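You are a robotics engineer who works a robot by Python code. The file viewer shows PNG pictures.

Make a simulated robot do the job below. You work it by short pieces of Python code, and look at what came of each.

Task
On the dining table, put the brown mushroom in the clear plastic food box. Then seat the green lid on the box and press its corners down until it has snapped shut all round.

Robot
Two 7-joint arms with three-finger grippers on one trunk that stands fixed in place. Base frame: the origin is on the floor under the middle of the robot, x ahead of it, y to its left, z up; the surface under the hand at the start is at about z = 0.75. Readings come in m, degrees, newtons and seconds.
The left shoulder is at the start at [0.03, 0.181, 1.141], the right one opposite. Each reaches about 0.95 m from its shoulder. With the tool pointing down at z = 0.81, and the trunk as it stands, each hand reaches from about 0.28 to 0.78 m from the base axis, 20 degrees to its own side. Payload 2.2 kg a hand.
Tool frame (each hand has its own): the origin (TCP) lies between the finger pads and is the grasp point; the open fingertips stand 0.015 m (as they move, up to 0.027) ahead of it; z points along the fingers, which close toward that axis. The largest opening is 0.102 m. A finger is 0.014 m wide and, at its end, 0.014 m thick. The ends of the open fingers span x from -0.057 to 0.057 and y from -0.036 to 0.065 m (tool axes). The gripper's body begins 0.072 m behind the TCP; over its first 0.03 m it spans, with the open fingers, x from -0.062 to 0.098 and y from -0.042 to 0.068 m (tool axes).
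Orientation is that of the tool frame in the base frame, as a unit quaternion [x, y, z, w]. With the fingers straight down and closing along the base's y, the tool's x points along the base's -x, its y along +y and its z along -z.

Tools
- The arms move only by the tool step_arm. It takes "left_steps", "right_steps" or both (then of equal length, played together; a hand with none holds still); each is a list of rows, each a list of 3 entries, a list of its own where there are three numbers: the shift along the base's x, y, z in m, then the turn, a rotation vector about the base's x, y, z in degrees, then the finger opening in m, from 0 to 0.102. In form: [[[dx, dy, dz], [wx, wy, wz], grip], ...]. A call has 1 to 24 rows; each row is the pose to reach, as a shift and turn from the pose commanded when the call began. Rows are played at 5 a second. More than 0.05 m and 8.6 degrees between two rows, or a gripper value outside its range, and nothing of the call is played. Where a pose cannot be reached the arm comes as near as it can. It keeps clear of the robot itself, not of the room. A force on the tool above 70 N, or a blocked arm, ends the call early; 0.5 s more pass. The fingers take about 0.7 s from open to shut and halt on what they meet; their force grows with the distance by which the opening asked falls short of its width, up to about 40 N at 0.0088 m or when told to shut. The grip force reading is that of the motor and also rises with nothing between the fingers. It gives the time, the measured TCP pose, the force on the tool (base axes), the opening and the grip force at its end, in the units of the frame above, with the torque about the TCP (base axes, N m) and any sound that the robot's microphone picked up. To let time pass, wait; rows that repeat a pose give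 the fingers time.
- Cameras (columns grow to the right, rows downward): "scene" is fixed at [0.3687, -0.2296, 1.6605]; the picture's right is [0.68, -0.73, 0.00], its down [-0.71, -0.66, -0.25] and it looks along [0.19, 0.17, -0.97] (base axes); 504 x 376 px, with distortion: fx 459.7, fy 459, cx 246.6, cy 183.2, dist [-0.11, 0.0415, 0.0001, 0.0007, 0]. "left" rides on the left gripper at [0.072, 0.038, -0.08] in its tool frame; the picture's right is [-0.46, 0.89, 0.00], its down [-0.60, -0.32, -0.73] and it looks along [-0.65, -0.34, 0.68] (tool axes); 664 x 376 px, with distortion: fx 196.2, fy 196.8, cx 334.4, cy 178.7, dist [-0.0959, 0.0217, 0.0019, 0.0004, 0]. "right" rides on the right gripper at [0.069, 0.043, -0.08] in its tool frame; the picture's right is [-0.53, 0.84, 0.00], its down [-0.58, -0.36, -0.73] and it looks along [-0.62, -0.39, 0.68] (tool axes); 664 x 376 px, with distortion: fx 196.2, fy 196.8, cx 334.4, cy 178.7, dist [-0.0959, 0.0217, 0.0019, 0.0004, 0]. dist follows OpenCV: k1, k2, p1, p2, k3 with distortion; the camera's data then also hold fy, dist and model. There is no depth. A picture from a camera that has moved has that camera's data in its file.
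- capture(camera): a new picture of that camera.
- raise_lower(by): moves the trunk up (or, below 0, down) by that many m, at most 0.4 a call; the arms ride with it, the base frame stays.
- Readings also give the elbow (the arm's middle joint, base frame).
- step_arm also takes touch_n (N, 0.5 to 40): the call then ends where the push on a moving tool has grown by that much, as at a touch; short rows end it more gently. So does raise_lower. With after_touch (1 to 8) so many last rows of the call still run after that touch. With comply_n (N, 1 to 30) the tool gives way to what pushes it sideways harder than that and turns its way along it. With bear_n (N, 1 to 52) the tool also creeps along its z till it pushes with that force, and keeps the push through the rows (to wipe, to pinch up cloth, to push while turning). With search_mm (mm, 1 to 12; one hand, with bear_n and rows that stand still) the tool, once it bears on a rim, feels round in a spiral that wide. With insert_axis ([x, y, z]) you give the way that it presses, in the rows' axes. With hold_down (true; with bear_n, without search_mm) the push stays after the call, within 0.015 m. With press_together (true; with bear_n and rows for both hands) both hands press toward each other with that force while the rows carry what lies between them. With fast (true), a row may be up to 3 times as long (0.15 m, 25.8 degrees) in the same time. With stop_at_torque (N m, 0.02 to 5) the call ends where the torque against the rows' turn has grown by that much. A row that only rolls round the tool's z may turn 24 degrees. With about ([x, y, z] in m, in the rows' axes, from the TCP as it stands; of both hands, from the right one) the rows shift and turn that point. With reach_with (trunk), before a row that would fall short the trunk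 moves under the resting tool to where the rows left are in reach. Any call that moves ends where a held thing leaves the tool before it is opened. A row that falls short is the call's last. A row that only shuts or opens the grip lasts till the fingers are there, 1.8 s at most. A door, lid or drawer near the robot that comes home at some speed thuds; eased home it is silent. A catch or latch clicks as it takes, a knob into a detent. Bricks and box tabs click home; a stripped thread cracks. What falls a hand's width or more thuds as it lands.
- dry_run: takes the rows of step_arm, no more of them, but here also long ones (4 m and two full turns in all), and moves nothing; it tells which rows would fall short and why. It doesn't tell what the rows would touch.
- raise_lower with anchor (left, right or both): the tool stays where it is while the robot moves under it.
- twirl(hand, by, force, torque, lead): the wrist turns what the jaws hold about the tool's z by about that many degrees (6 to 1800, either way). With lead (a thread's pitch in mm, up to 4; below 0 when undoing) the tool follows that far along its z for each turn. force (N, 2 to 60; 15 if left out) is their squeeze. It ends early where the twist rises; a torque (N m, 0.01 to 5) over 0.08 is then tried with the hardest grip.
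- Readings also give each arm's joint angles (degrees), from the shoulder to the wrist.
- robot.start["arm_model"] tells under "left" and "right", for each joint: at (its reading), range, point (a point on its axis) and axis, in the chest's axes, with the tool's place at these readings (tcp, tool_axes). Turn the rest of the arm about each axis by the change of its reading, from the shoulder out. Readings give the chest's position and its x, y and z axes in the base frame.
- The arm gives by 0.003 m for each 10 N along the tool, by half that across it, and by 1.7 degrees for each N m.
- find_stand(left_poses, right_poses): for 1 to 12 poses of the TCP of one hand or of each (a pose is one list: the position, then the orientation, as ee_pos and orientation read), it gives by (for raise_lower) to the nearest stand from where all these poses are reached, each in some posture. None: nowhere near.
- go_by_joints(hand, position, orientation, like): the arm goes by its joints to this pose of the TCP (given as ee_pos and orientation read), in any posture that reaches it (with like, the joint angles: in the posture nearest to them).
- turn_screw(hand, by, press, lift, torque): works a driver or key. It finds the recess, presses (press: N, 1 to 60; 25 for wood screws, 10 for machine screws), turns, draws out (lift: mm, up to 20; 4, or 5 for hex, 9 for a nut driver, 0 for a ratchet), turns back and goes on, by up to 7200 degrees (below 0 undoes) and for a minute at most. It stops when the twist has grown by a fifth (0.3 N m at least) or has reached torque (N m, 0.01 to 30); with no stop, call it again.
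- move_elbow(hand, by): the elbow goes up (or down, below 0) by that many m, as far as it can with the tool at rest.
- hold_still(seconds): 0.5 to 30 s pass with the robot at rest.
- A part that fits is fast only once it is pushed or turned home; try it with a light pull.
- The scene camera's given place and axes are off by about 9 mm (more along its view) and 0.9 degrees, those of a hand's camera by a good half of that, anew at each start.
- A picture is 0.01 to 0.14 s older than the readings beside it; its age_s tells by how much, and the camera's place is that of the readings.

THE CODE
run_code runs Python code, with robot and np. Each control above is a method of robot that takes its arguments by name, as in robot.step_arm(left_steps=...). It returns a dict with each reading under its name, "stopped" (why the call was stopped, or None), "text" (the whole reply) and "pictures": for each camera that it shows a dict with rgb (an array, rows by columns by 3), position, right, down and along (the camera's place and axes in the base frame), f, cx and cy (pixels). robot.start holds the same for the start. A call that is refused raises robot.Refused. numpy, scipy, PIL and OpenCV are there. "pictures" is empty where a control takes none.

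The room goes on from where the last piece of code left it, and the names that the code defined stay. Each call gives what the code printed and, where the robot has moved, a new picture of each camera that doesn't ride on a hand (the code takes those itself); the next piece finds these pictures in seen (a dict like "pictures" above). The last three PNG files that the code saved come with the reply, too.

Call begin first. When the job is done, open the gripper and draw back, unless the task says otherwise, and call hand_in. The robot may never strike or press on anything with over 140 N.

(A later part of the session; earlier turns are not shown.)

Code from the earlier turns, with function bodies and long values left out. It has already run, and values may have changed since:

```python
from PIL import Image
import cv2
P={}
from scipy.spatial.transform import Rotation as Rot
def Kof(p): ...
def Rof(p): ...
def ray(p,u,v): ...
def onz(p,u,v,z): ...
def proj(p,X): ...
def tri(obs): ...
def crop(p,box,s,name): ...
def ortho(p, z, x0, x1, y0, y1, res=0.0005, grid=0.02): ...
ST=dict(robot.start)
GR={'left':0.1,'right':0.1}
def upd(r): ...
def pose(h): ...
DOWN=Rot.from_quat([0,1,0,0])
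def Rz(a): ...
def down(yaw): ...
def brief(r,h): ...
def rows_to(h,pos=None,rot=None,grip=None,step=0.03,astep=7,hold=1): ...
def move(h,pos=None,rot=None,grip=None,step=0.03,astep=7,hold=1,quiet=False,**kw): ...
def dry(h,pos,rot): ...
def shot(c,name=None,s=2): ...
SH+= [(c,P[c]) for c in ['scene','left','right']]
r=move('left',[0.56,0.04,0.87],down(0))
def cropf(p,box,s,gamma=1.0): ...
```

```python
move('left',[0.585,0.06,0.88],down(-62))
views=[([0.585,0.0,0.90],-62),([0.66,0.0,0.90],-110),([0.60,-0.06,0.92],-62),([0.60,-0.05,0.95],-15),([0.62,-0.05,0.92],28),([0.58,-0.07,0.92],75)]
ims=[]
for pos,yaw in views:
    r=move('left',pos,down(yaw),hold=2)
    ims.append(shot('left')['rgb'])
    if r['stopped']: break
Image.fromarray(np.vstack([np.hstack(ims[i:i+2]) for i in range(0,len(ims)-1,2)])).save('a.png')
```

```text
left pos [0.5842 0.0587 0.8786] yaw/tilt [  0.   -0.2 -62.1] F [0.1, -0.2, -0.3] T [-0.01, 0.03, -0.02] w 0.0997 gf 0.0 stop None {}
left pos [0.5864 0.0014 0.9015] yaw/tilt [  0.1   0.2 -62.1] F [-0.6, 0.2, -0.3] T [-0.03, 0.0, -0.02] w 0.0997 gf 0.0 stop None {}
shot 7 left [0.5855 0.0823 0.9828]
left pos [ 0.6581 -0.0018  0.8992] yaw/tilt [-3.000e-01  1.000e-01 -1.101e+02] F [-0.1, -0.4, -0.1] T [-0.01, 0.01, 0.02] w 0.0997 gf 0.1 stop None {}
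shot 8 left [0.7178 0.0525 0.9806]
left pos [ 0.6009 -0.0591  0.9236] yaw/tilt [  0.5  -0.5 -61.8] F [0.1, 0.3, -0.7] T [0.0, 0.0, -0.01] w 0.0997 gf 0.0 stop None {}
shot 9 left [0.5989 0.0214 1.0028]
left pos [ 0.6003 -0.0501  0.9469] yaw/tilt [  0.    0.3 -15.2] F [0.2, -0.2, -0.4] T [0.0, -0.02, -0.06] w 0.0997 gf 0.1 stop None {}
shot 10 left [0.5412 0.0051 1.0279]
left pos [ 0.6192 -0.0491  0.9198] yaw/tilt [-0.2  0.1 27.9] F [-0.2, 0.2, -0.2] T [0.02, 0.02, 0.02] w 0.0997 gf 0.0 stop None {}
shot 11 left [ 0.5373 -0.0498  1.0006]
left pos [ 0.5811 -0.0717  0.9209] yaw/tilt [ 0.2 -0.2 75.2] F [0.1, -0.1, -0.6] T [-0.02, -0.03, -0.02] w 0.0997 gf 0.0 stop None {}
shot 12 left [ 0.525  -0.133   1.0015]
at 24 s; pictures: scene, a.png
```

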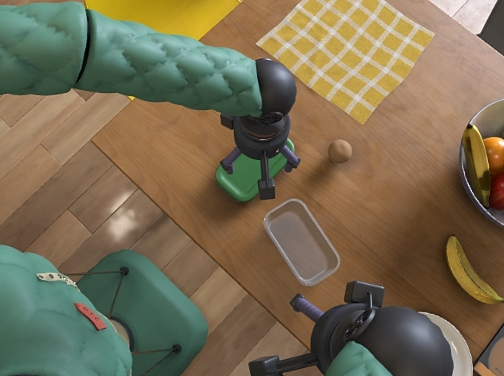

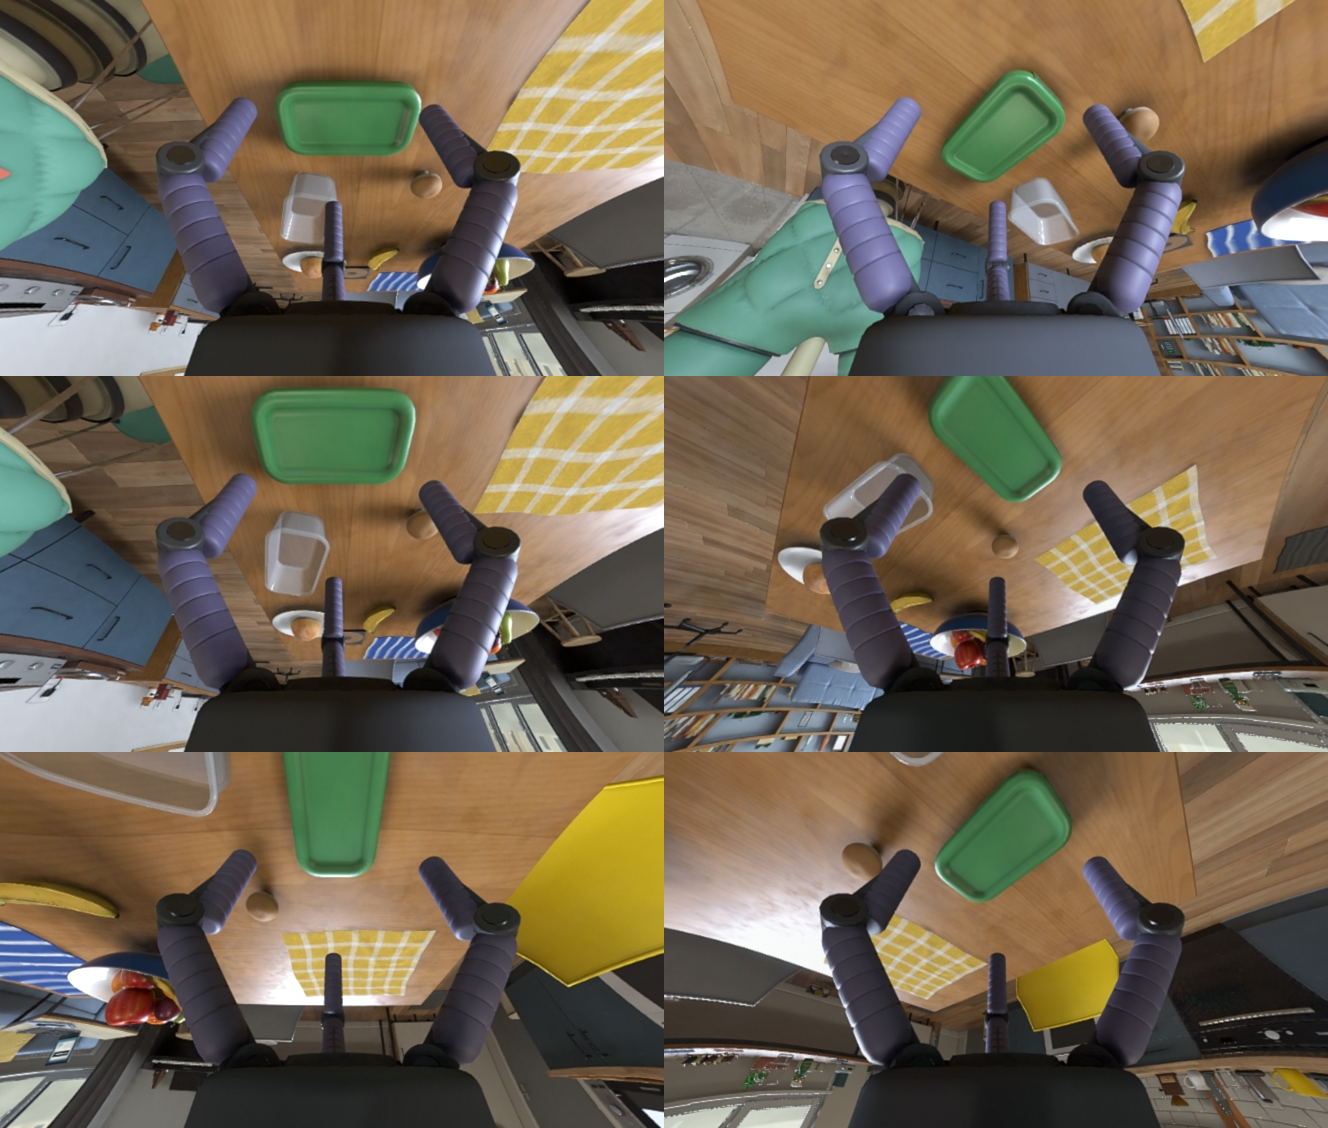

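```python
move('left',[0.48,0.25,0.98],down(0))
views=[([0.48,-0.23,0.93],17),([0.53,-0.28,0.92],60),([0.53,-0.30,0.92],107),([0.585,-0.12,0.92],122),([0.63,-0.13,0.91],75),([0.68,-0.16,0.88],32),([0.52,-0.05,0.92],32),([0.54,-0.13,0.92],-25),([0.55,-0.19,0.92],-73)]
ims=[]
for pos,yaw in views:
    r=move('right',pos,down(yaw),hold=2)
    ims.append(shot('right')['rgb'])
    if r['stopped']: break
while len(ims)%2: ims.append(shot('scene')['rgb'][:, :1].repeat(664,1))
Image.fromarray(np.vstack([np.hstack(ims[i:i+2]) for i in range(0,6,2)])).save('a.png')
Image.fromarray(np.vstack([np.hstack(ims[i:i+2]) for i in range(6,len(ims),2)])).save('b.png')
```

```text
left pos [0.4812 0.2502 0.9784] yaw/tilt [0.1 0.2 0. ] F [0.1, 0.9, -0.2] T [-0.02, -0.04, 0.0] w 0.0997 gf 0.0 stop None {}
right pos [ 0.4775 -0.2312  0.9315] yaw/tilt [ 0.  -0.2 17. ] F [0.1, -0.6, -0.9] T [0.05, -0.01, -0.01] w 0.0997 gf 0.2 stop None {}
shot 13 right [ 0.3999 -0.2094  1.0127]
right pos [ 0.5305 -0.2785  0.9217] yaw/tilt [ 0.2  0.2 59.9] F [0.0, 1.0, 0.0] T [0.01, -0.03, -0.03] w 0.0997 gf 0.1 stop None {}
shot 14 right [ 0.4575 -0.3156  1.0008]
right pos [ 0.5312 -0.2993  0.9192] yaw/tilt [-1.00e-01 -1.00e-01  1.07e+02] F [0.1, 0.0, 0.2] T [0.0, -0.03, 0.04] w 0.0997 gf 0.2 stop None {}
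shot 15 right [ 0.5099 -0.3787  0.9987]
right pos [ 0.5833 -0.1193  0.9194] yaw/tilt [-1.000e-01 -3.000e-01  1.223e+02] F [-1.5, -0.7, -0.1] T [0.01, 0.01, 0.0] w 0.0997 gf 0.1 stop None {}
shot 16 right [ 0.5855 -0.2012  0.999 ]
right pos [ 0.6314 -0.1308  0.9108] yaw/tilt [ 0.2  0.1 74.9] F [-0.1, 0.7, 0.6] T [0.02, 0.0, -0.01] w 0.0997 gf 0.0 stop None {}
shot 17 right [ 0.5716 -0.1849  0.9905]
right pos [ 0.6784 -0.1579  0.8801] yaw/tilt [-0.1  0.  31.8] F [-0.9, -0.6, 0.6] T [-0.02, -0.03, 0.02] w 0.0997 gf 0.0 stop None {}
shot 18 right [ 0.598  -0.1586  0.9596]
right pos [ 0.5216 -0.0532  0.9194] yaw/tilt [-0.2 -0.1 31.7] F [-0.1, 0.4, 0.0] T [-0.01, -0.01, 0.02] w 0.0997 gf 0.1 stop None {}
shot 19 right [ 0.4409 -0.0509  0.9987]
right pos [ 0.5388 -0.1302  0.9209] yaw/tilt [  0.1   0.2 -24.3] F [0.2, 0.6, 0.2] T [-0.06, 0.01, -0.02] w 0.0997 gf 0.0 stop None {}
shot 20 right [ 0.4952 -0.0612  1.    ]
right pos [ 0.5501 -0.1895  0.9192] yaw/tilt [ -0.1  -0.1 -73.2] F [0.4, -0.4, -0.4] T [-0.01, -0.04, 0.0] w 0.0997 gf 0.1 stop None {}
shot 21 right [ 0.5728 -0.1087  0.9982]
shot 22 scene [ 0.3687 -0.2296  1.6605]
at 46 s; pictures: scene, a.png, b.png
```

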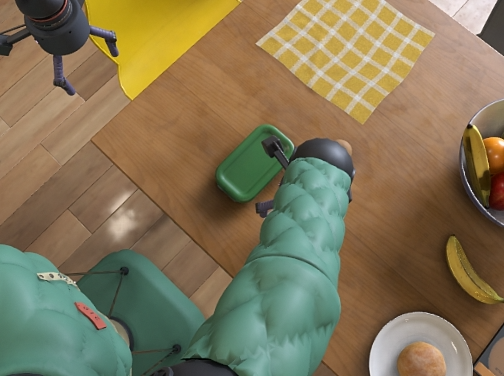

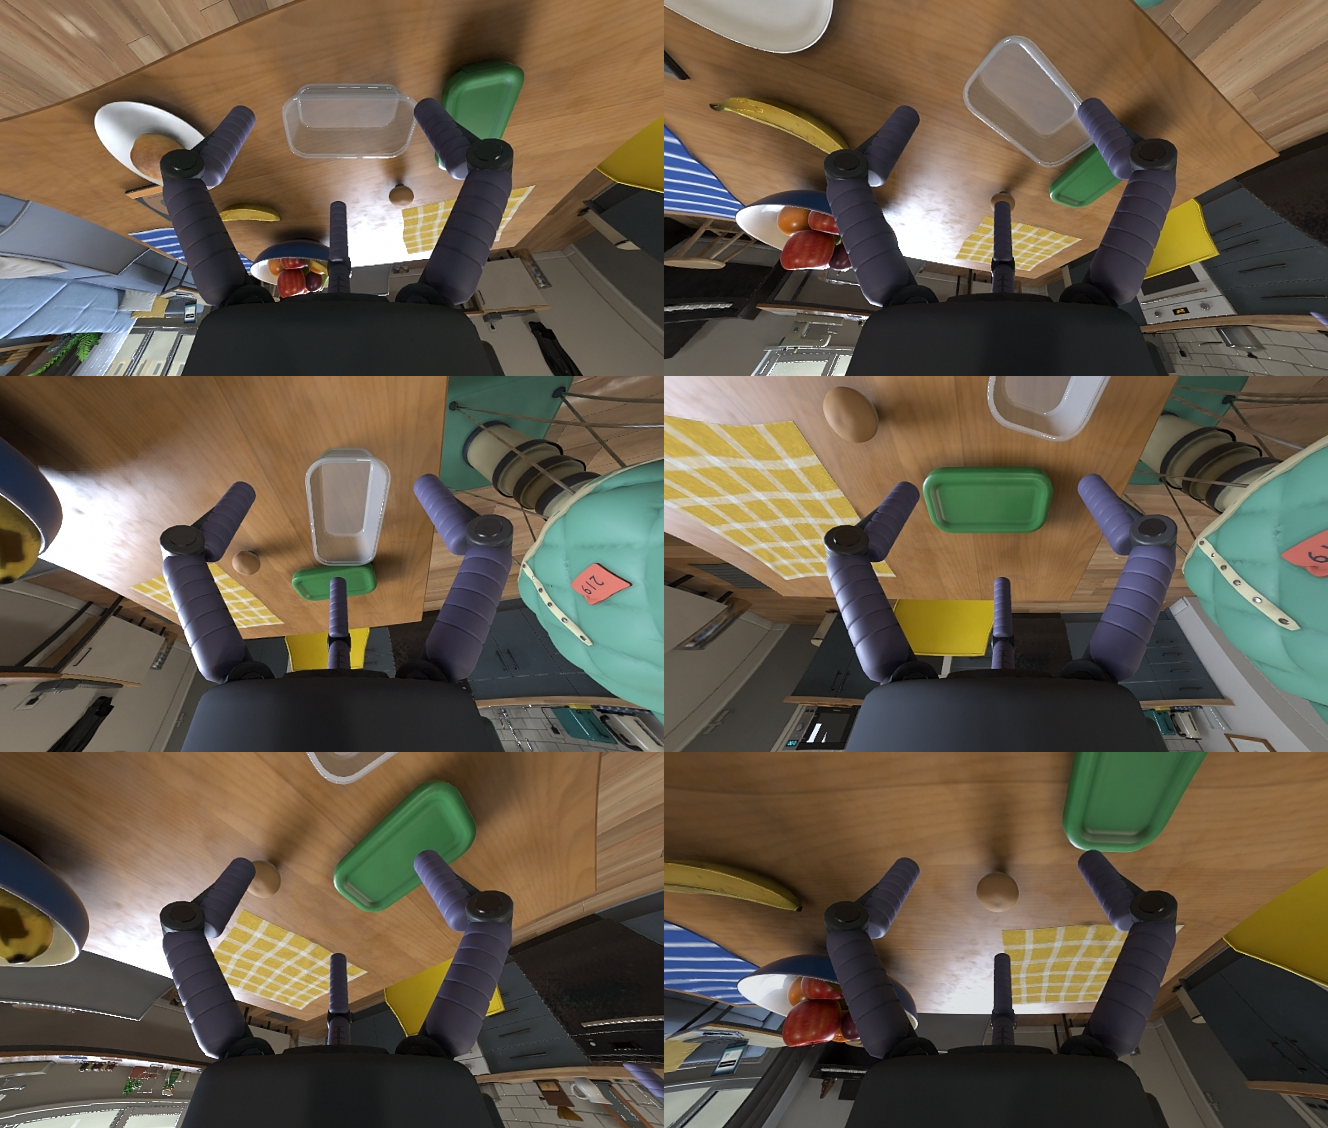

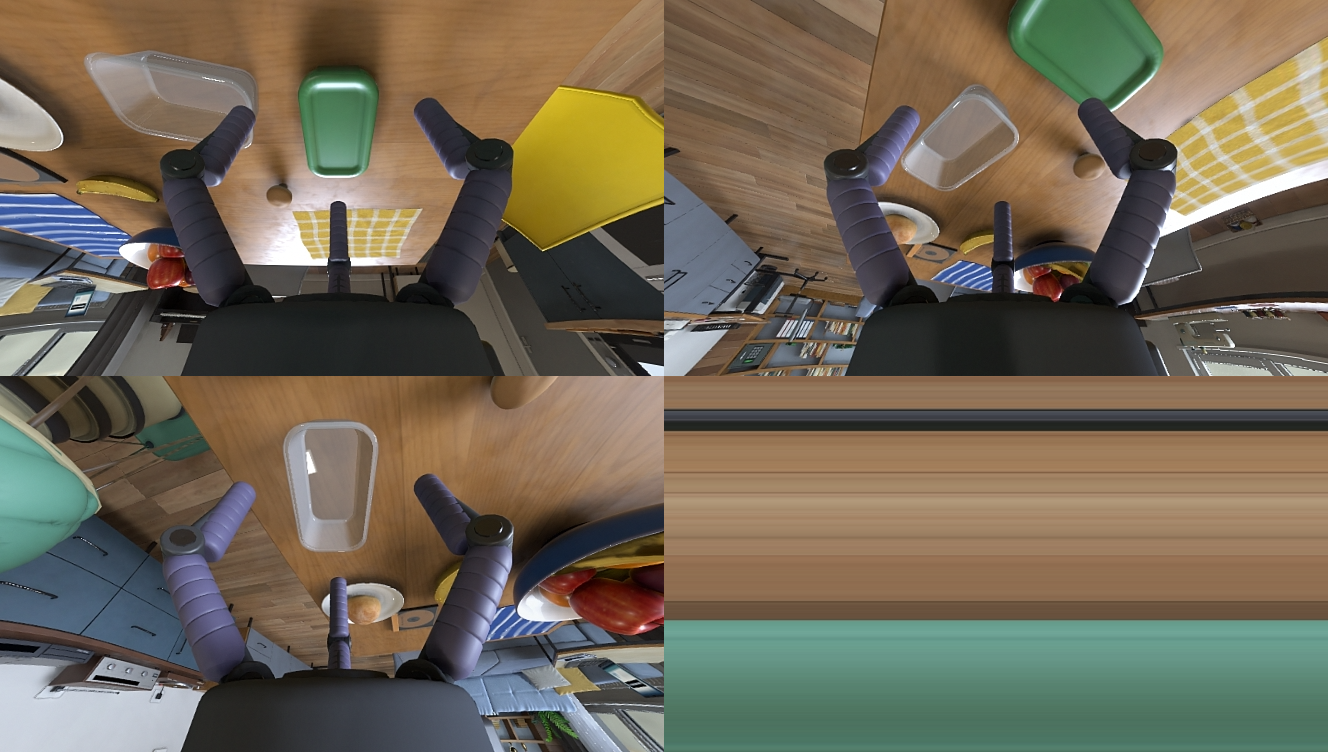

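```python
from scipy.optimize import least_squares
from scipy.spatial import ConvexHull
from scipy import ndimage as ndi
import time
def und(p,uv):
    return cv2.undistortPointsIter(np.array(uv,float).reshape(-1,1,2),Kof(p),np.array(p['dist']),None,None,(cv2.TERM_CRITERIA_COUNT|cv2.TERM_CRITERIA_EPS,60,1e-9))[:,0]
def gmask(c):
    m=np.zeros((376,664),np.uint8)
    if c=='left':
        polys=[[(243,92),(262,105),(225,185),(255,290),(285,298),(318,298),(320,198),(346,198),(348,298),(400,295),(425,290),(452,190),(413,115),(432,100),(490,145),(525,155),(520,215),(485,315),(495,376),(185,376),(198,315),(153,195),(153,145),(190,135)]]
    else:
        polys=[[(243,100),(260,112),(228,190),(255,285),(285,290),(325,290),(326,198),(350,198),(354,290),(395,285),(420,280),(450,180),(409,108),(428,93),(480,135),(517,143),(515,200),(475,300),(505,376),(185,376),(195,305),(157,195),(157,152),(190,145)]]
    for pl in polys: cv2.fillPoly(m,[np.array(pl,np.int32)],255)
    return cv2.dilate(m,np.ones((5,5),np.uint8))>0
GM={c:gmask(c) for c in ['left','right']}
def greenness(p):
    a=p['rgb'].astype(float); return a[...,1]-a[...,0]
def lid_contour(c,p,X0):
    g=greenness(p)
    m=(g>0)
    if c!='scene': m&=~GM[c]
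    lab,n=ndi.label(m)
    uv=proj(p,X0)
    ls=[lab[int(v),int(u)] for u,v in uv if 0<=v<g.shape[0] and 0<=u<g.shape[1]]
    ls=[l for l in ls if l>0]
    if not ls: return np.zeros((0,2))
    mm=ndi.binary_fill_holes(np.isin(lab,ls))
    cs,_=cv2.findContours(mm.astype(np.uint8),cv2.RETR_EXTERNAL,cv2.CHAIN_APPROX_NONE)
    pts=np.vstack([k[:,0] for k in cs]).astype(float)
    sm=ndi.gaussian_filter(mm.astype(float),2); gy,gx=np.gradient(sm)
    out=[]
    bad=np.zeros_like(mm) if c=='scene' else ndi.binary_dilation(GM[c],iterations=4)
    for u,v in pts[::2]:
        iu,iv=int(u),int(v)
        if bad[iv,iu] or u<5 or v<5 or u>g.shape[1]-6 or v>g.shape[0]-6: continue
        n=-np.array([gx[iv,iu],gy[iv,iu]]); n/=np.linalg.norm(n)+1e-9
        ts=np.linspace(-3,4,29); pr=ndi.map_coordinates(g,[v+n[1]*ts,u+n[0]*ts],order=1)
        hi=pr[:4].mean(); lo=pr[-4:].mean()
        if hi-lo<30 or lo>-8 or hi<10: continue
        k=np.where(pr<(hi+lo)/2)[0][0]
        if k==0: continue
        t=ts[k-1]+(pr[k-1]-(hi+lo)/2)/(pr[k-1]-pr[k])*0.25
        out.append([u+n[0]*t,v+n[1]*t])
    return np.array(out).reshape(-1,2)
X0=np.array([[x,y,0.77] for x in (0.53,0.56,0.6,0.64) for y in (-0.03,-0.07)])
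LC={}
for i,(c,p) in enumerate(SH[:22]):
    k=lid_contour(c,p,X0)
    if len(k)>20: LC[i]=(k,und(p,k))
print({i:len(v[0]) for i,v in LC.items()})
sift=cv2.SIFT_create(contrastThreshold=0.01)
FE={}
for i,(c,p) in enumerate(SH[:22]):
    g=cv2.cvtColor(p['rgb'],cv2.COLOR_RGB2GRAY)
    m=None if c=='scene' else (~GM[c]&(greenness(p)<10)).astype(np.uint8)*255
    kp,de=sift.detectAndCompute(g,m); uv=np.array([k.pt for k in kp])-0.25; FE[i]=(uv,und(p,uv),de)
def corr(p,d):
    R=Rof(p); return Rot.from_rotvec(d[3:]).as_matrix()@R, p['position']+R.T@d[:3]
def epi(Ra,ta,xa,Rb,tb,xb):
    da=np.c_[xa,np.ones(len(xa))]@Ra; db=np.c_[xb,np.ones(len(xb))]@Rb
    b=tb-ta; na=np.cross(b,da); nb=np.cross(db,b)
    e=np.sum(na*db,1); la=(nb@Ra.T)[:,:2]; lb=(na@Rb.T)[:,:2]
    return e/np.sqrt((la**2).sum(1)+(lb**2).sum(1))*196
bf=cv2.BFMatcher(); MT=[]
for i in range(1,22):
    for j in range(i+1,22):
        ms=[m for m,n in bf.knnMatch(FE[i][2],FE[j][2],k=2) if m.distance<0.72*n.distance]
        if len(ms)<5: continue
        xa=FE[i][1][[m.queryIdx for m in ms]]; xb=FE[j][1][[m.trainIdx for m in ms]]
        e=epi(*corr(SH[i][1],np.zeros(6)),xa,*corr(SH[j][1],np.zeros(6)),xb)
        ok=np.abs(e)<5
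        if ok.sum()>=6: MT.append((i,j,xa[ok],xb[ok]))
print(len(MT),sum(len(m[2]) for m in MT))
```

```text
{0: 93, 1: 105, 2: 103, 3: 107, 4: 101, 5: 57, 6: 125, 7: 168, 8: 146, 9: 218, 10: 136, 11: 145, 12: 166, 13: 45, 14: 48, 15: 59, 16: 154, 17: 149, 18: 109, 19: 135, 20: 108}
86 2375
at 46 s; pictures: none, as the robot has not moved
```

```python
def rring(L,W,r,z,n=8):
    out=[]
    for k,(sx,sy) in enumerate([(1,1),(-1,1),(-1,-1),(1,-1)]):
        a=np.linspace(0,np.pi/2,n)+k*np.pi/2
        out.append(np.c_[sx*(L/2-r)+r*np.cos(a),sy*(W/2-r)+r*np.sin(a),np.full(n,z)])
    return np.vstack(out)
def lid_local(s):
    L,W,r,h,e,tw,th,to=s  # z=0 at top; h skirt depth; e edge radius; tab half width, depth, offset
    pts=[rring(L,W,r,-h)]
    for a in np.linspace(0,np.pi/2,4):
        i=e*(1-np.cos(a)); pts.append(rring(L-2*i,W-2*i,r-i,-e+e*np.sin(a)))
    tabs=np.array([[sx*(L/2+to),sy*tw,-th] for sx in(-1,1) for sy in (-1,1)])
    return np.vstack(pts),tabs
def hull_res(R,t,X,x):
    c=(X-t)@R.T; q=c[:,:2]/c[:,2:]
    eq=ConvexHull(q).equations
    return (x@eq[:,:2].T+eq[:,2]).max(1)
CI={'left':0,'right':1,'scene':2}
def unpack(v): return v[:18].reshape(3,6),v[18:22],v[22:27],v[27:].reshape(-1,6)
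def resid(v,parts=False):
    D,ps,s,E=unpack(v)
    cams=[corr(p,D[CI[c]]+(E[i] if len(E) else 0)) for i,(c,p) in enumerate(SH[:22])]
    X,_=lid_local(list(s)+[0.025,0.02,0]); X=Rz(ps[3]).apply(X)+ps[:3]
    r1=[hull_res(*cams[i],X,LC[i][1])*SH[i][1]['f'] for i in LC]
    r2=[epi(*cams[i],xa,*cams[j],xb) for i,j,xa,xb in MT]
    pr=np.r_[(D[:2]/np.r_[[0.003]*3,[0.006]*3]).ravel(),D[2]/np.r_[[0.006]*3,[0.012]*3]]
    if len(E): pr=np.r_[pr,(E/np.r_[[0.0003]*3,[0.001]*3]).ravel()]
    if parts: return r1,r2
    return np.r_[np.concatenate(r1),np.concatenate(r2),pr]
v0=np.r_[np.zeros(18),0.587,-0.05,0.772,0,0.165,0.092,0.022,0.018,0.004]
t=time.time()
sol=least_squares(resid,v0,loss='soft_l1',f_scale=0.5,x_scale=np.r_[[0.003]*21,1,[0.003]*5],max_nfev=40)
D,ps,s,_=unpack(sol.x); print(time.time()-t)
print(np.round(D[:,:3]*1000,1),np.round(np.degrees(D[:,3:]),2)); print(ps,s)
r1,r2=resid(sol.x,True)
print({i:(round(np.median(r),2),round(np.median(np.abs(r)),2)) for i,r in zip(LC,r1)},np.median(np.abs(np.concatenate(r2))))
```

```text
13.750168323516846
[[ -0.6 -14.8  16.1]
 [  0.3 -12.7  13. ]
 [  2.   -1.6  20.1]] [[ 1.06  0.13 -0.11]
 [ 0.2   0.08 -0.02]
 [-0.35 -0.48  0.24]]
[ 0.59991398 -0.05051483  0.75372229 -0.13272701] [ 0.16756893  0.09547953  0.02911017  0.01582131 -0.00044348]
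{0: (np.float64(0.04), np.float64(0.07)), 1: (np.float64(0.09), np.float64(0.25)), 2: (np.float64(-0.01), np.float64(0.29)), 3: (np.float64(0.13), np.float64(0.15)), 4: (np.float64(-0.01), np.float64(0.08)), 5: (np.float64(-0.08), np.float64(0.32)), 6: (np.float64(0.2), np.float64(0.46)), 7: (np.float64(0.17), np.float64(0.27)), 8: (np.float64(0.02), np.float64(0.38)), 9: (np.float64(0.13), np.float64(0.26)), 10: (np.float64(0.03), np.float64(0.39)), 11: (np.float64(-0.71), np.float64(0.79)), 12: (np.float64(0.07), np.float64(0.2)), 13: (np.float64(0.1), np.float64(0.2)), 14: (np.float64(-0.4), np.float64(0.45)), 15: (np.float64(0.24), np.float64(0.43)), 16: (np.float64(-0.04), np.float64(0.51)), 17: (np.float64(-0.45), np.float64(0.45)), 18: (np.float64(0.09), np.float64(0.38)), 19: (np.float64(-0.83), np.float64(0.95)), 20: (np.float64(-0.17), np.float64(0.3))} 0.4963982408375562
at 46 s; pictures: none, as the robot has not moved
```

```python
from scipy.sparse import lil_matrix
def rob(r,s): return np.sign(r)*np.sqrt(2*np.log1p((r/s)**2/2))
NV=22
def resid2(v):
    D,ps,s,E=unpack(v)
    r1,r2=resid(v,True)
    pr=np.r_[(D[:2]/np.r_[[0.001]*3,[0.004]*3]).ravel(),D[2]/np.r_[[0.005]*3,[0.012]*3]]
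    return np.r_[rob(np.concatenate(r1),0.3)*0.4,rob(np.concatenate(r2),0.4)*0.7,pr,(E/np.r_[[0.0005]*3,[0.002]*3]).ravel()]
v0=np.r_[np.zeros(18),0.59,-0.05,0.772,0,0.165,0.094,0.026,0.016,0.003,np.zeros(NV*6)]
def jac2(v):
    # block finite differences
    r0=resid2(v); J=np.zeros((len(r0),len(v)))
    owner=np.concatenate([np.full((len(LC[i][0]),2),i) for i in LC]+[np.tile([i,j],(len(xa),1)) for i,j,xa,xb in MT])
    for k in range(len(v)):
        h=1e-6 if k!=21 else 1e-4
        w=v.copy(); w[k]+=h; J[:,k]=(resid2(w)-r0)/h
    return J
t=time.time()
sol=least_squares(resid2,v0,jac=jac2,x_scale=np.r_[[0.003]*21,1,[0.003]*5,[0.001]*(NV*6)],max_nfev=15)
D,ps,s,E=unpack(sol.x); print(time.time()-t,sol.cost)
print(np.round(D[:,:3]*1000,1),np.round(np.degrees(D[:,3:]),2)); print(ps,s)
print(np.round(np.c_[E[:,:3]*1000,np.degrees(E[:,3:])],2))
r1,r2=resid(sol.x,True)
print({i:(float(round(np.median(r),2)),float(round(np.median(np.abs(r)),2))) for i,r in zip(LC,r1)},np.median(np.abs(np.concatenate(r2))))
```

```text
80.82168817520142 902.853160225345
[[-0.6 -0.3  2.5]
 [ 0.   2.  -0.7]
 [ 1.7 -2.1  0.5]] [[ 1.    0.1  -0.14]
 [ 0.13  0.03 -0.03]
 [-0.6  -0.47  0.26]]
[ 0.59989315 -0.05029398  0.77278951 -0.04198522] [ 0.16773797  0.09557849  0.02911146  0.01568069 -0.00066248]
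[[ 0.02 -0.02  0.01 -0.02 -0.01  0.01]
 [ 0.22 -0.47 -0.06  0.09 -0.03 -0.01]
 [ 0.2   0.45  0.7  -0.02  0.12 -0.07]
 [ 0.18  0.32  0.7  -0.01  0.02 -0.11]
 [-0.11  0.63  0.14  0.02 -0.06 -0.01]
 [ 0.36 -0.15  0.05  0.06 -0.   -0.14]
 [-0.43 -0.39 -0.   -0.03  0.05  0.01]
 [ 0.05 -0.22  0.28 -0.06 -0.02  0.12]
 [-0.58 -0.27 -0.72 -0.02  0.    0.07]
 [ 0.59 -0.52 -0.05  0.1   0.1  -0.06]
 [ 0.26 -0.24 -0.67  0.    0.02  0.03]
 [-0.54  0.89  0.35  0.11  0.06  0.03]
 [-0.14  0.35  0.61 -0.01 -0.1   0.04]
 [ 0.07 -0.58  0.17 -0.1   0.03  0.02]
 [-0.26  0.37 -0.15  0.1   0.08 -0.04]
 [ 0.61  0.17 -0.1  -0.   -0.13  0.08]
 [ 0.89  0.21 -0.16  0.09 -0.12 -0.06]
 [ 0.11 -0.62 -0.4   0.02 -0.    0.01]
 [ 0.13 -0.22 -0.35 -0.08 -0.01  0.06]
 [-1.24  0.19 -0.53  0.03 -0.02  0.01]
 [-0.24  0.21  0.13 -0.02 -0.01 -0.05]
 [-0.25  0.35  0.51  0.03  0.07  0.04]]
{0: (-0.0, 0.07), 1: (0.08, 0.12), 2: (0.03, 0.1), 3: (0.06, 0.13), 4: (-0.03, 0.06), 5: (-0.02, 0.09), 6: (0.1, 0.25), 7: (0.01, 0.09), 8: (-0.04, 0.15), 9: (0.01, 0.07), 10: (0.08, 0.11), 11: (0.0, 0.07), 12: (-0.03, 0.1), 13: (0.04, 0.08), 14: (0.03, 0.06), 15: (0.05, 0.14), 16: (-0.03, 0.1), 17: (-0.05, 0.07), 18: (0.03, 0.07), 19: (-0.04, 0.07), 20: (-0.05, 0.12)} 0.23434483817023957
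at 46 s; pictures: none, as the robot has not moved
```

```python
CAL={c:D[CI[c]].copy() for c in CI}; E0=E.copy(); LID0=(ps.copy(),s.copy())
def fix(c,p,e=0):
    R,t=corr(p,CAL[c]+e); q=dict(p); q.update(position=t,right=R[0],down=R[1],along=R[2]); return q
def Q(i): 
    c,p=SH[i]; return fix(c,p,E0[i] if i<len(E0) else 0)
ims=[ortho(Q(i),0.808,0.46,0.62,-0.33,-0.11,res=0.0004) for i in [13,14,15,21,20,9]]
Image.fromarray(np.vstack([np.hstack(ims[:3]),np.hstack(ims[3:])])).save('a.png')
cropf(SH[13][1],(270,70,430,170),7).save('b.png')
cropf(SH[21][1],(260,35,400,185),6).save('c.png')
```

```text
at 46 s; pictures: a.png, b.png, c.png
```

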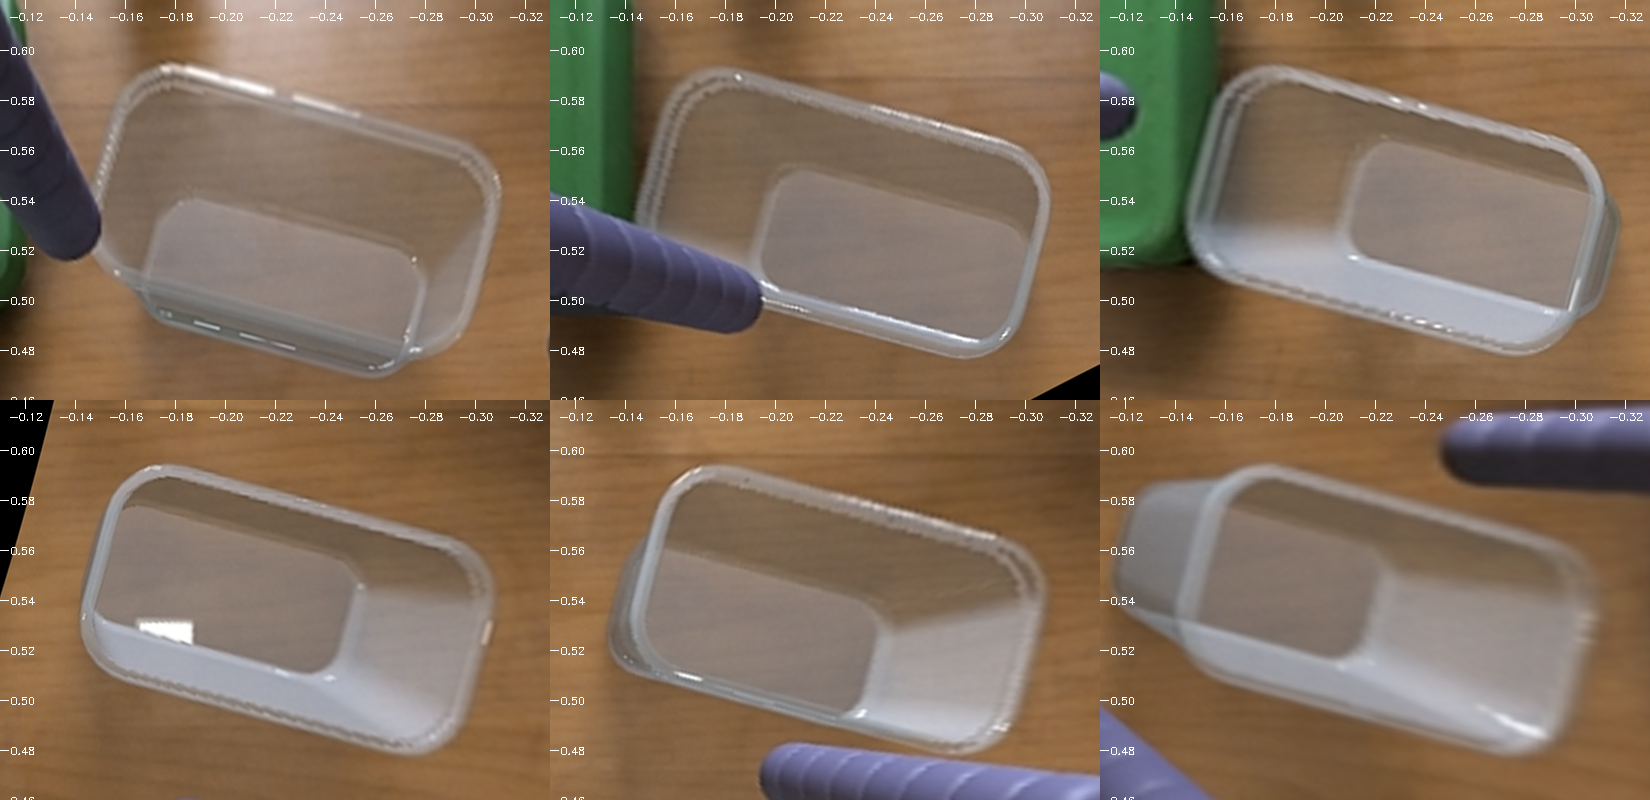

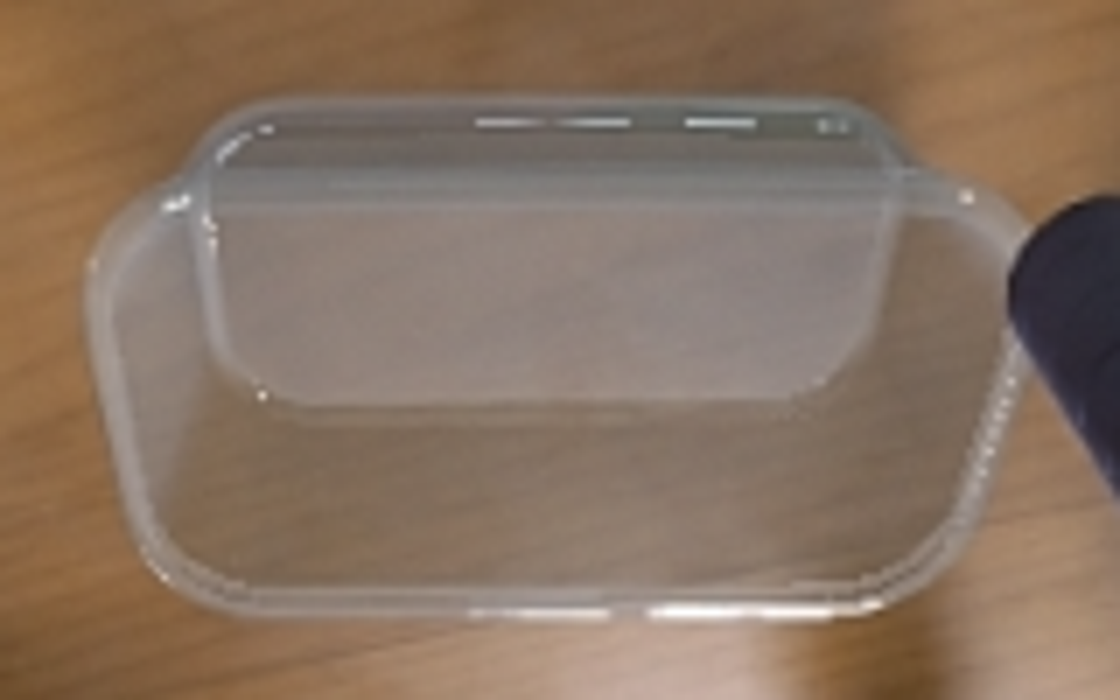

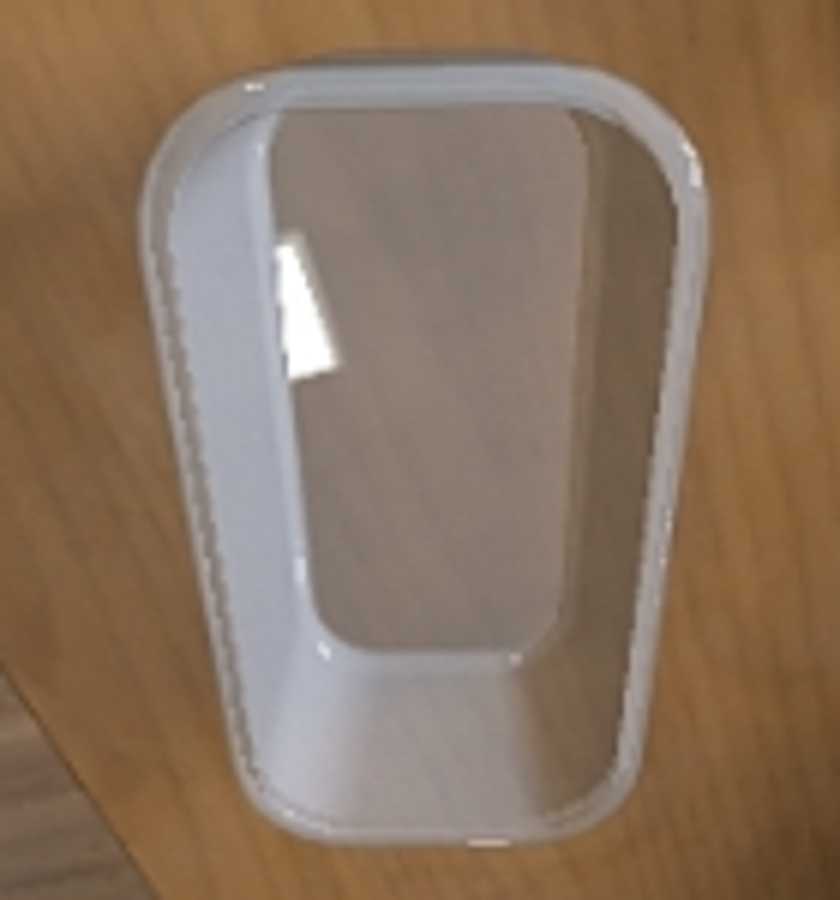

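```python
def sat(p):
    a=p['rgb'].astype(float)+1; return (a[...,0]-a[...,2])/(a[...,0]+a[...,2])
def box_parts(b):
    x,y,yaw,L,W,r,zt,t,Lb,Wb,rb,zb=b
    T=lambda X: Rz(yaw).apply(X)+[x,y,0]
    return T(np.vstack([rring(L,W,r,zt,10),rring(L,W,r,zt-t,10)])),T(np.vstack([rring(Lb,Wb,rb,zb,10),rring(L-0.008,W-0.008,r-0.004,zt,10)]))
def sil_res(q,parts,x):
    return np.min([hull_res(Rof(q),q['position'],X,x) for X in parts],0)
def sil_edges(c,q,parts,img,rng=4,minstep=0.05):
    out=[]
    for X in parts:
        cc=(X-q['position'])@Rof(q).T; h=ConvexHull(cc[:,:2]/cc[:,2:]).vertices
        pts=[]
        for a,b in zip(h,np.roll(h,-1)):
            ua,ub=proj(q,X[[a,b]]); n=max(1,int(np.linalg.norm(ub-ua)/2))
            for f in (np.arange(n)+0.5)/n:
                u0,u1=proj(q,np.array([X[a]*(1-f)+X[b]*f,X[a]*(1-f-0.01)+X[b]*(f+0.01)]))
                d=(u1-u0)/(np.linalg.norm(u1-u0)+1e-12); pts.append([*u0,d[1],-d[0]])
        pts=np.array(pts); ok=sil_res(q,parts,und(q,pts[:,:2]))*q['f']>-0.2
        for u,v,nx,ny in pts[ok]:
            if u<6 or v<6 or u>img.shape[1]-7 or v>img.shape[0]-7: continue
            if c!='scene' and GM[c][int(v)-4:int(v)+5,int(u)-4:int(u)+5].any(): continue
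            ts=np.arange(-rng,rng+.01,0.25); pr=ndi.map_coordinates(img,[v+ny*ts,u+nx*ts],order=1)
            g=ndi.gaussian_filter1d(pr,2,order=1); k=np.argmax(g)
            if k<2 or k>len(ts)-3 or pr[min(k+6,len(ts)-1)]-pr[max(k-6,0)]<minstep: continue
            out.append([u+nx*ts[k],v+ny*ts[k]])
    return np.array(out).reshape(-1,2)
def fit_box(views,b0,free,iters=(4,3,2)):
    b=np.array(b0,float)
    for rng in iters:
        ed=[sil_edges(c,q,box_parts(b),sat(q),rng) for c,q in views]
        xs=[und(q,e) if len(e) else None for (c,q),e in zip(views,ed)]
        def f(v):
            bb=b.copy(); bb[free]=v; pa=box_parts(bb)
            return np.concatenate([sil_res(q,pa,x)*q['f'] for (c,q),x in zip(views,xs) if x is not None])
        so=least_squares(f,b[free],loss='cauchy',f_scale=0.4,x_scale=np.array([1,1,500]+[1]*9)[free]*0.002)
        b[free]=so.x; print(np.round(b,4),len(so.fun),np.median(np.abs(so.fun)).round(2))
    return b,ed
vi=[13,14,15,21,20,19,9,7,4,2,0,16,11]
BV=[(SH[i][0],Q(i)) for i in vi]
BOX,ed=fit_box(BV,[0.536,-0.2265,74.5,0.158,0.087,0.025,0.812,0.003,0.142,0.071,0.017,0.752],list(range(12)))
def overlay(q,curves,box=None,s=4,pts=None):
    if box is None:
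        uv=proj(q,np.vstack(curves)); lo=np.maximum(uv.min(0)-15,0).astype(int); hi=np.minimum(uv.max(0)+15,[q['rgb'].shape[1],q['rgb'].shape[0]]).astype(int); box=(lo[0],lo[1],hi[0],hi[1])
    im=np.array(cropf(q,box,s))
    for X in curves:
        X=np.vstack([np.linspace(a,b,6) for a,b in zip(X,np.roll(X,-1,0))])
        uv=(proj(q,X)-box[:2]+0.5)*s-0.5
        cv2.polylines(im,[np.round(uv*16).astype(np.int32)],True,(255,0,0),1,cv2.LINE_AA,4)
    if pts is not None:
        for u in (pts-box[:2]+0.5)*s-0.5: cv2.circle(im,(int(round(u[0])),int(round(u[1]))),1,(0,255,255),-1)
    return im
def tile(ims,n,name):
    H=max(i.shape[0] for i in ims); W=max(i.shape[1] for i in ims)
    ims=[np.pad(i,((0,H-i.shape[0]),(0,W-i.shape[1]),(0,0))) for i in ims]
    while len(ims)%n: ims.append(np.zeros_like(ims[0]))
    Image.fromarray(np.vstack([np.hstack(ims[i:i+n]) for i in range(0,len(ims),n)])).save(name)
pa=box_parts(BOX)
tile([overlay(q,[pa[0][:40],pa[1][:40]],pts=e,s=3) for (c,q),e in list(zip(BV,ed))[:6]],3,'a.png')
# mushroom crops
M0=np.array([0.73,-0.155,0.785])
ims=[]
for i in [4,5,6,7,18,19,11,15]:
    u,v=proj(Q(i),M0)[0].astype(int); print(i,u-25,v-25); ims.append(np.array(cropf(Q(i),(u-25,v-25,u+25,v+25),8,0.8)))
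tile(ims,4,'b.png')
```

```text
[ 5.36200e-01 -2.26700e-01  7.50072e+01  1.61300e-01  9.06000e-02
  2.59000e-02  8.07700e-01  3.60000e-03  1.43400e-01  7.25000e-02
  2.12000e-02  7.50900e-01] 1786 0.27
[ 5.36300e-01 -2.26700e-01  7.50672e+01  1.61400e-01  9.06000e-02
  2.56000e-02  8.07600e-01  4.40000e-03  1.43200e-01  7.25000e-02
  2.11000e-02  7.50600e-01] 1736 0.28
[ 5.36200e-01 -2.26600e-01  7.50628e+01  1.61300e-01  9.05000e-02
  2.56000e-02  8.07600e-01  4.50000e-03  1.43100e-01  7.25000e-02
  2.09000e-02  7.50600e-01] 1745 0.27
4 249 201
5 247 243
6 403 232
7 401 162
18 314 117
19 255 174
11 238 131
15 223 168
at 46 s; pictures: a.png, b.png
```

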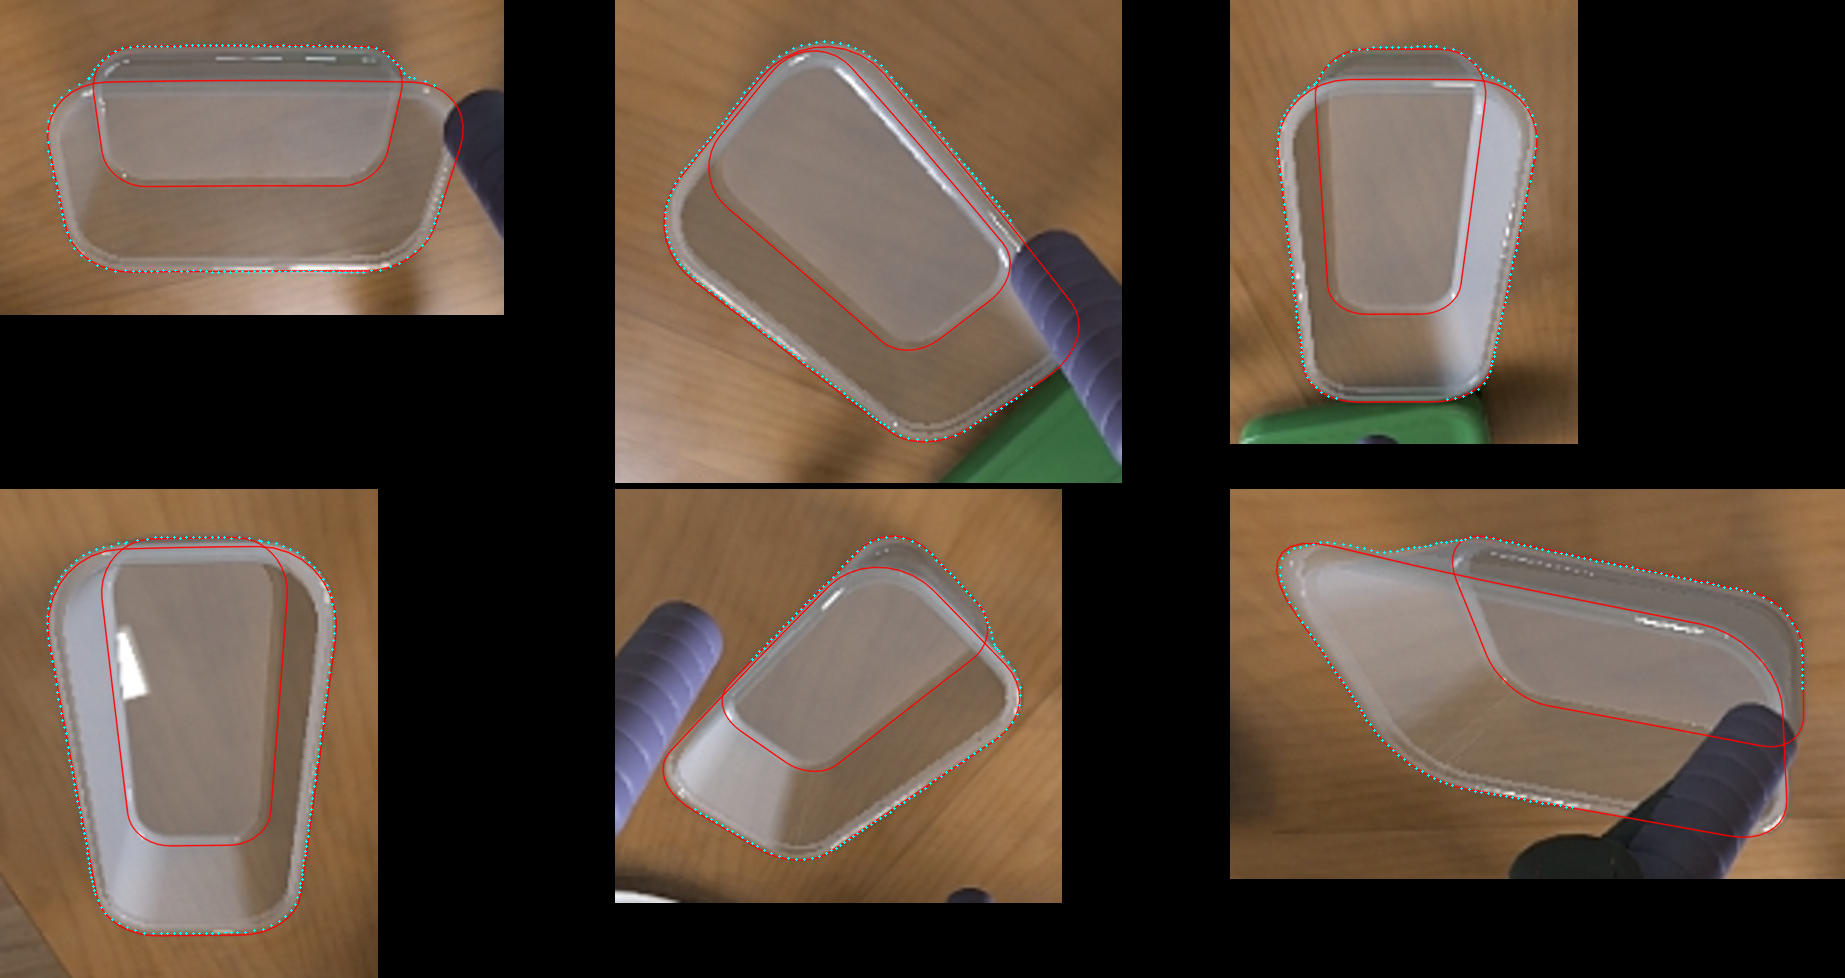

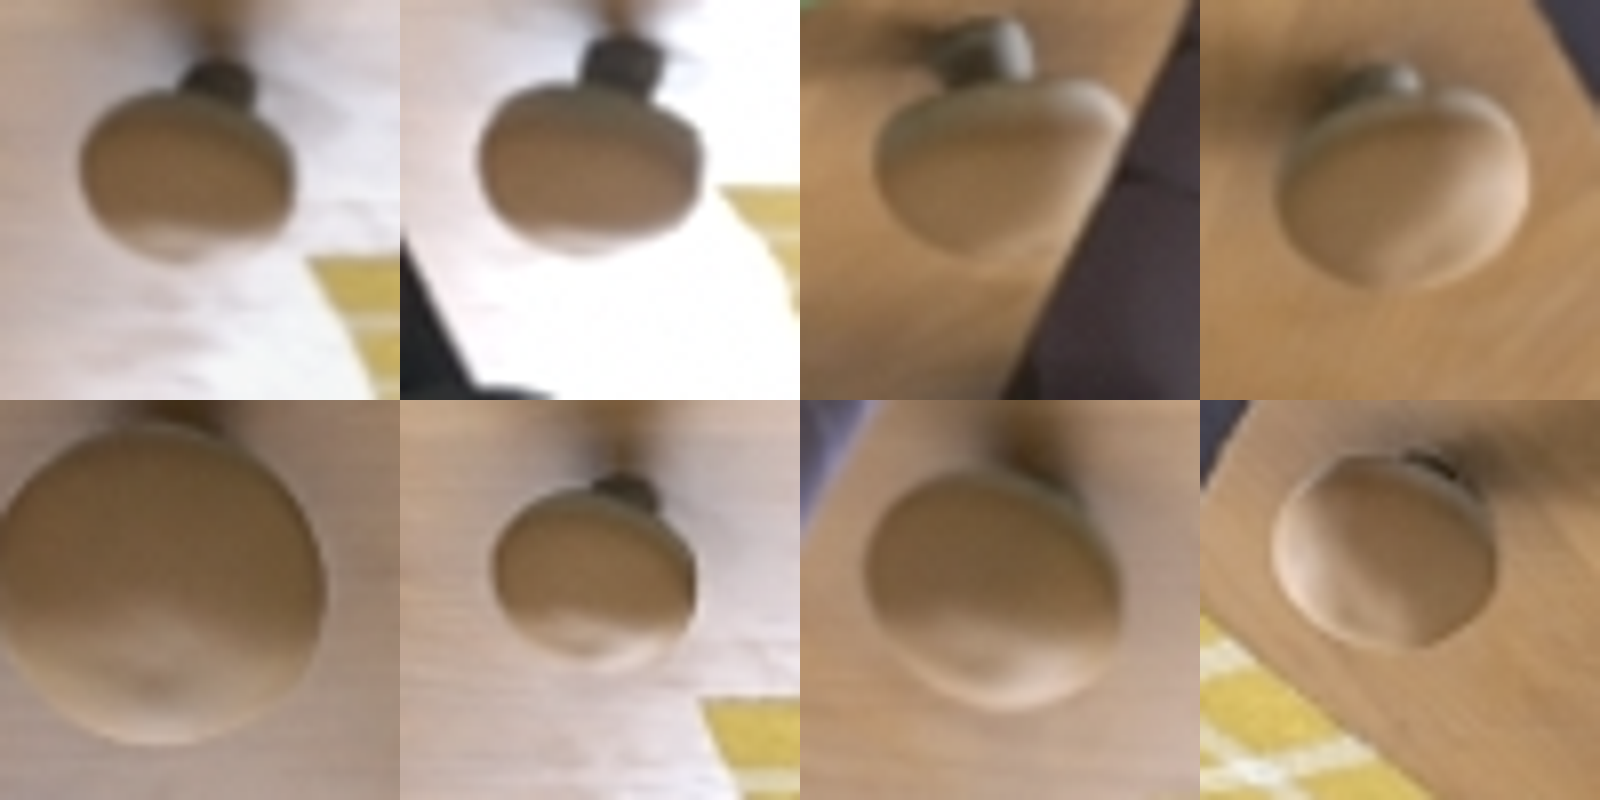

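```python
org={4:(249,201),5:(247,243),6:(403,232),7:(401,162),18:(314,117),19:(255,174),11:(238,131),15:(223,168)}
def T(d): return tri([(Q(i),org[i][0]+u/8-.5,org[i][1]+v/8-.5) for i,(u,v) in d.items()])
MC,e=T({4:(187,177),5:(190,168),6:(205,170),7:(203,188),18:(157,185),19:(195,178),11:(193,188),15:(185,153)}); print(MC,e)
print(T({18:(155,283),19:(180,232),11:(185,258),15:(150,212),4:(165,238),5:(180,235)}))
for i,w in [(4,217),(5,226),(18,340),(19,205)]:
    q=Q(i); print(w/8/196*((MC-q['position'])@q['along']))
for i,(u,v) in {4:(215,62),5:(222,35),6:(190,20)}.items(): print('stem foot',onz(Q(i),org[i][0]+u/8-.5,org[i][1]+v/8-.5,0.75))
# top silhouettes
for i,(u,v) in {5:(180,255),6:(200,262)}.items():
    o,d=ray(Q(i),org[i][0]+u/8-.5,org[i][1]+v/8-.5); k=np.linalg.norm(MC[:2]-o[:2])/np.linalg.norm(d[:2]); print('top',o+k*d)
# right hand to a place where the left camera sees it from the side
move('right',[0.50,-0.12,0.98],down(0))
move('left',[0.48,0.12,0.93],down(-62))
ims=[]
FS={}
for g in [0.102,0.055,0.0]:
    move('right',grip=g,hold=3)
    FS[g]=(shot('left'),shot('right'),pose('right'))
    ims+=[FS[g][0]['rgb'],FS[g][1]['rgb']]
tile(ims,2,'a.png')
```

```text
[ 0.73522661 -0.16248259  0.77386089] [array([0.1, 0.2]), array([ 0.2, -0.5]), array([-0.3, -0.5]), array([-0.3,  0.5]), array([-0.5,  0.7]), array([-0.1,  0.3]), array([0.3, 0.2]), array([0.4, 0.1])]
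(array([ 0.73895897, -0.16317735,  0.78822254]), [array([-0.9, -1.2]), array([0.3, 0.9]), array([-1. , -0.3]), array([ 0.4, -1. ]), array([1.5, 0.7]), array([-0.1,  0.3])])
0.048524752251022846
0.048015430604510044
0.04944236645247561
0.04853076969406947
stem foot [ 0.72411807 -0.15824484  0.75      ]
stem foot [ 0.72188005 -0.15692908  0.75      ]
stem foot [ 0.73375997 -0.1467027   0.75      ]
top [ 0.73563706 -0.16119923  0.79281479]
top [ 0.73018561 -0.16495724  0.79193927]
right pos [ 0.501  -0.1187  0.9787] yaw/tilt [ 0.  -0.1 -0.1] F [0.5, 0.7, 0.2] T [-0.05, 0.03, -0.04] w 0.0997 gf 0.1 stop None {}
left pos [0.4792 0.1209 0.9308] yaw/tilt [ -0.2  -0.2 -62.1] F [0.1, -0.2, -1.0] T [-0.02, 0.03, 0.01] w 0.0997 gf 0.1 stop None {}
right pos [ 0.5007 -0.1189  0.979 ] yaw/tilt [ 0.  -0.1 -0.2] F [0.3, 0.8, 0.0] T [-0.03, -0.03, -0.02] w 0.0997 gf 0.0 stop None {}
shot 23 left [0.479  0.2016 1.0091]
shot 24 right [ 0.431  -0.0756  1.0597]
right pos [ 0.4995 -0.1187  0.9795] yaw/tilt [ 0.  -0.1 -0.2] F [0.5, 0.1, -0.2] T [0.01, 0.02, -0.01] w 0.0527 gf 0.1 stop None {}
shot 25 left [0.479  0.2016 1.0091]
shot 26 right [ 0.4306 -0.0755  1.06  ]
right pos [ 0.4999 -0.119   0.9795] yaw/tilt [ 0.   0.1 -0.1] F [0.2, -0.2, -0.4] T [0.01, -0.02, 0.02] w 0.0001 gf 39.8 stop None {}
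shot 27 left [0.479  0.2016 1.0091]
shot 28 right [ 0.4307 -0.0749  1.0596]
at 56 s; pictures: scene, a.png
```

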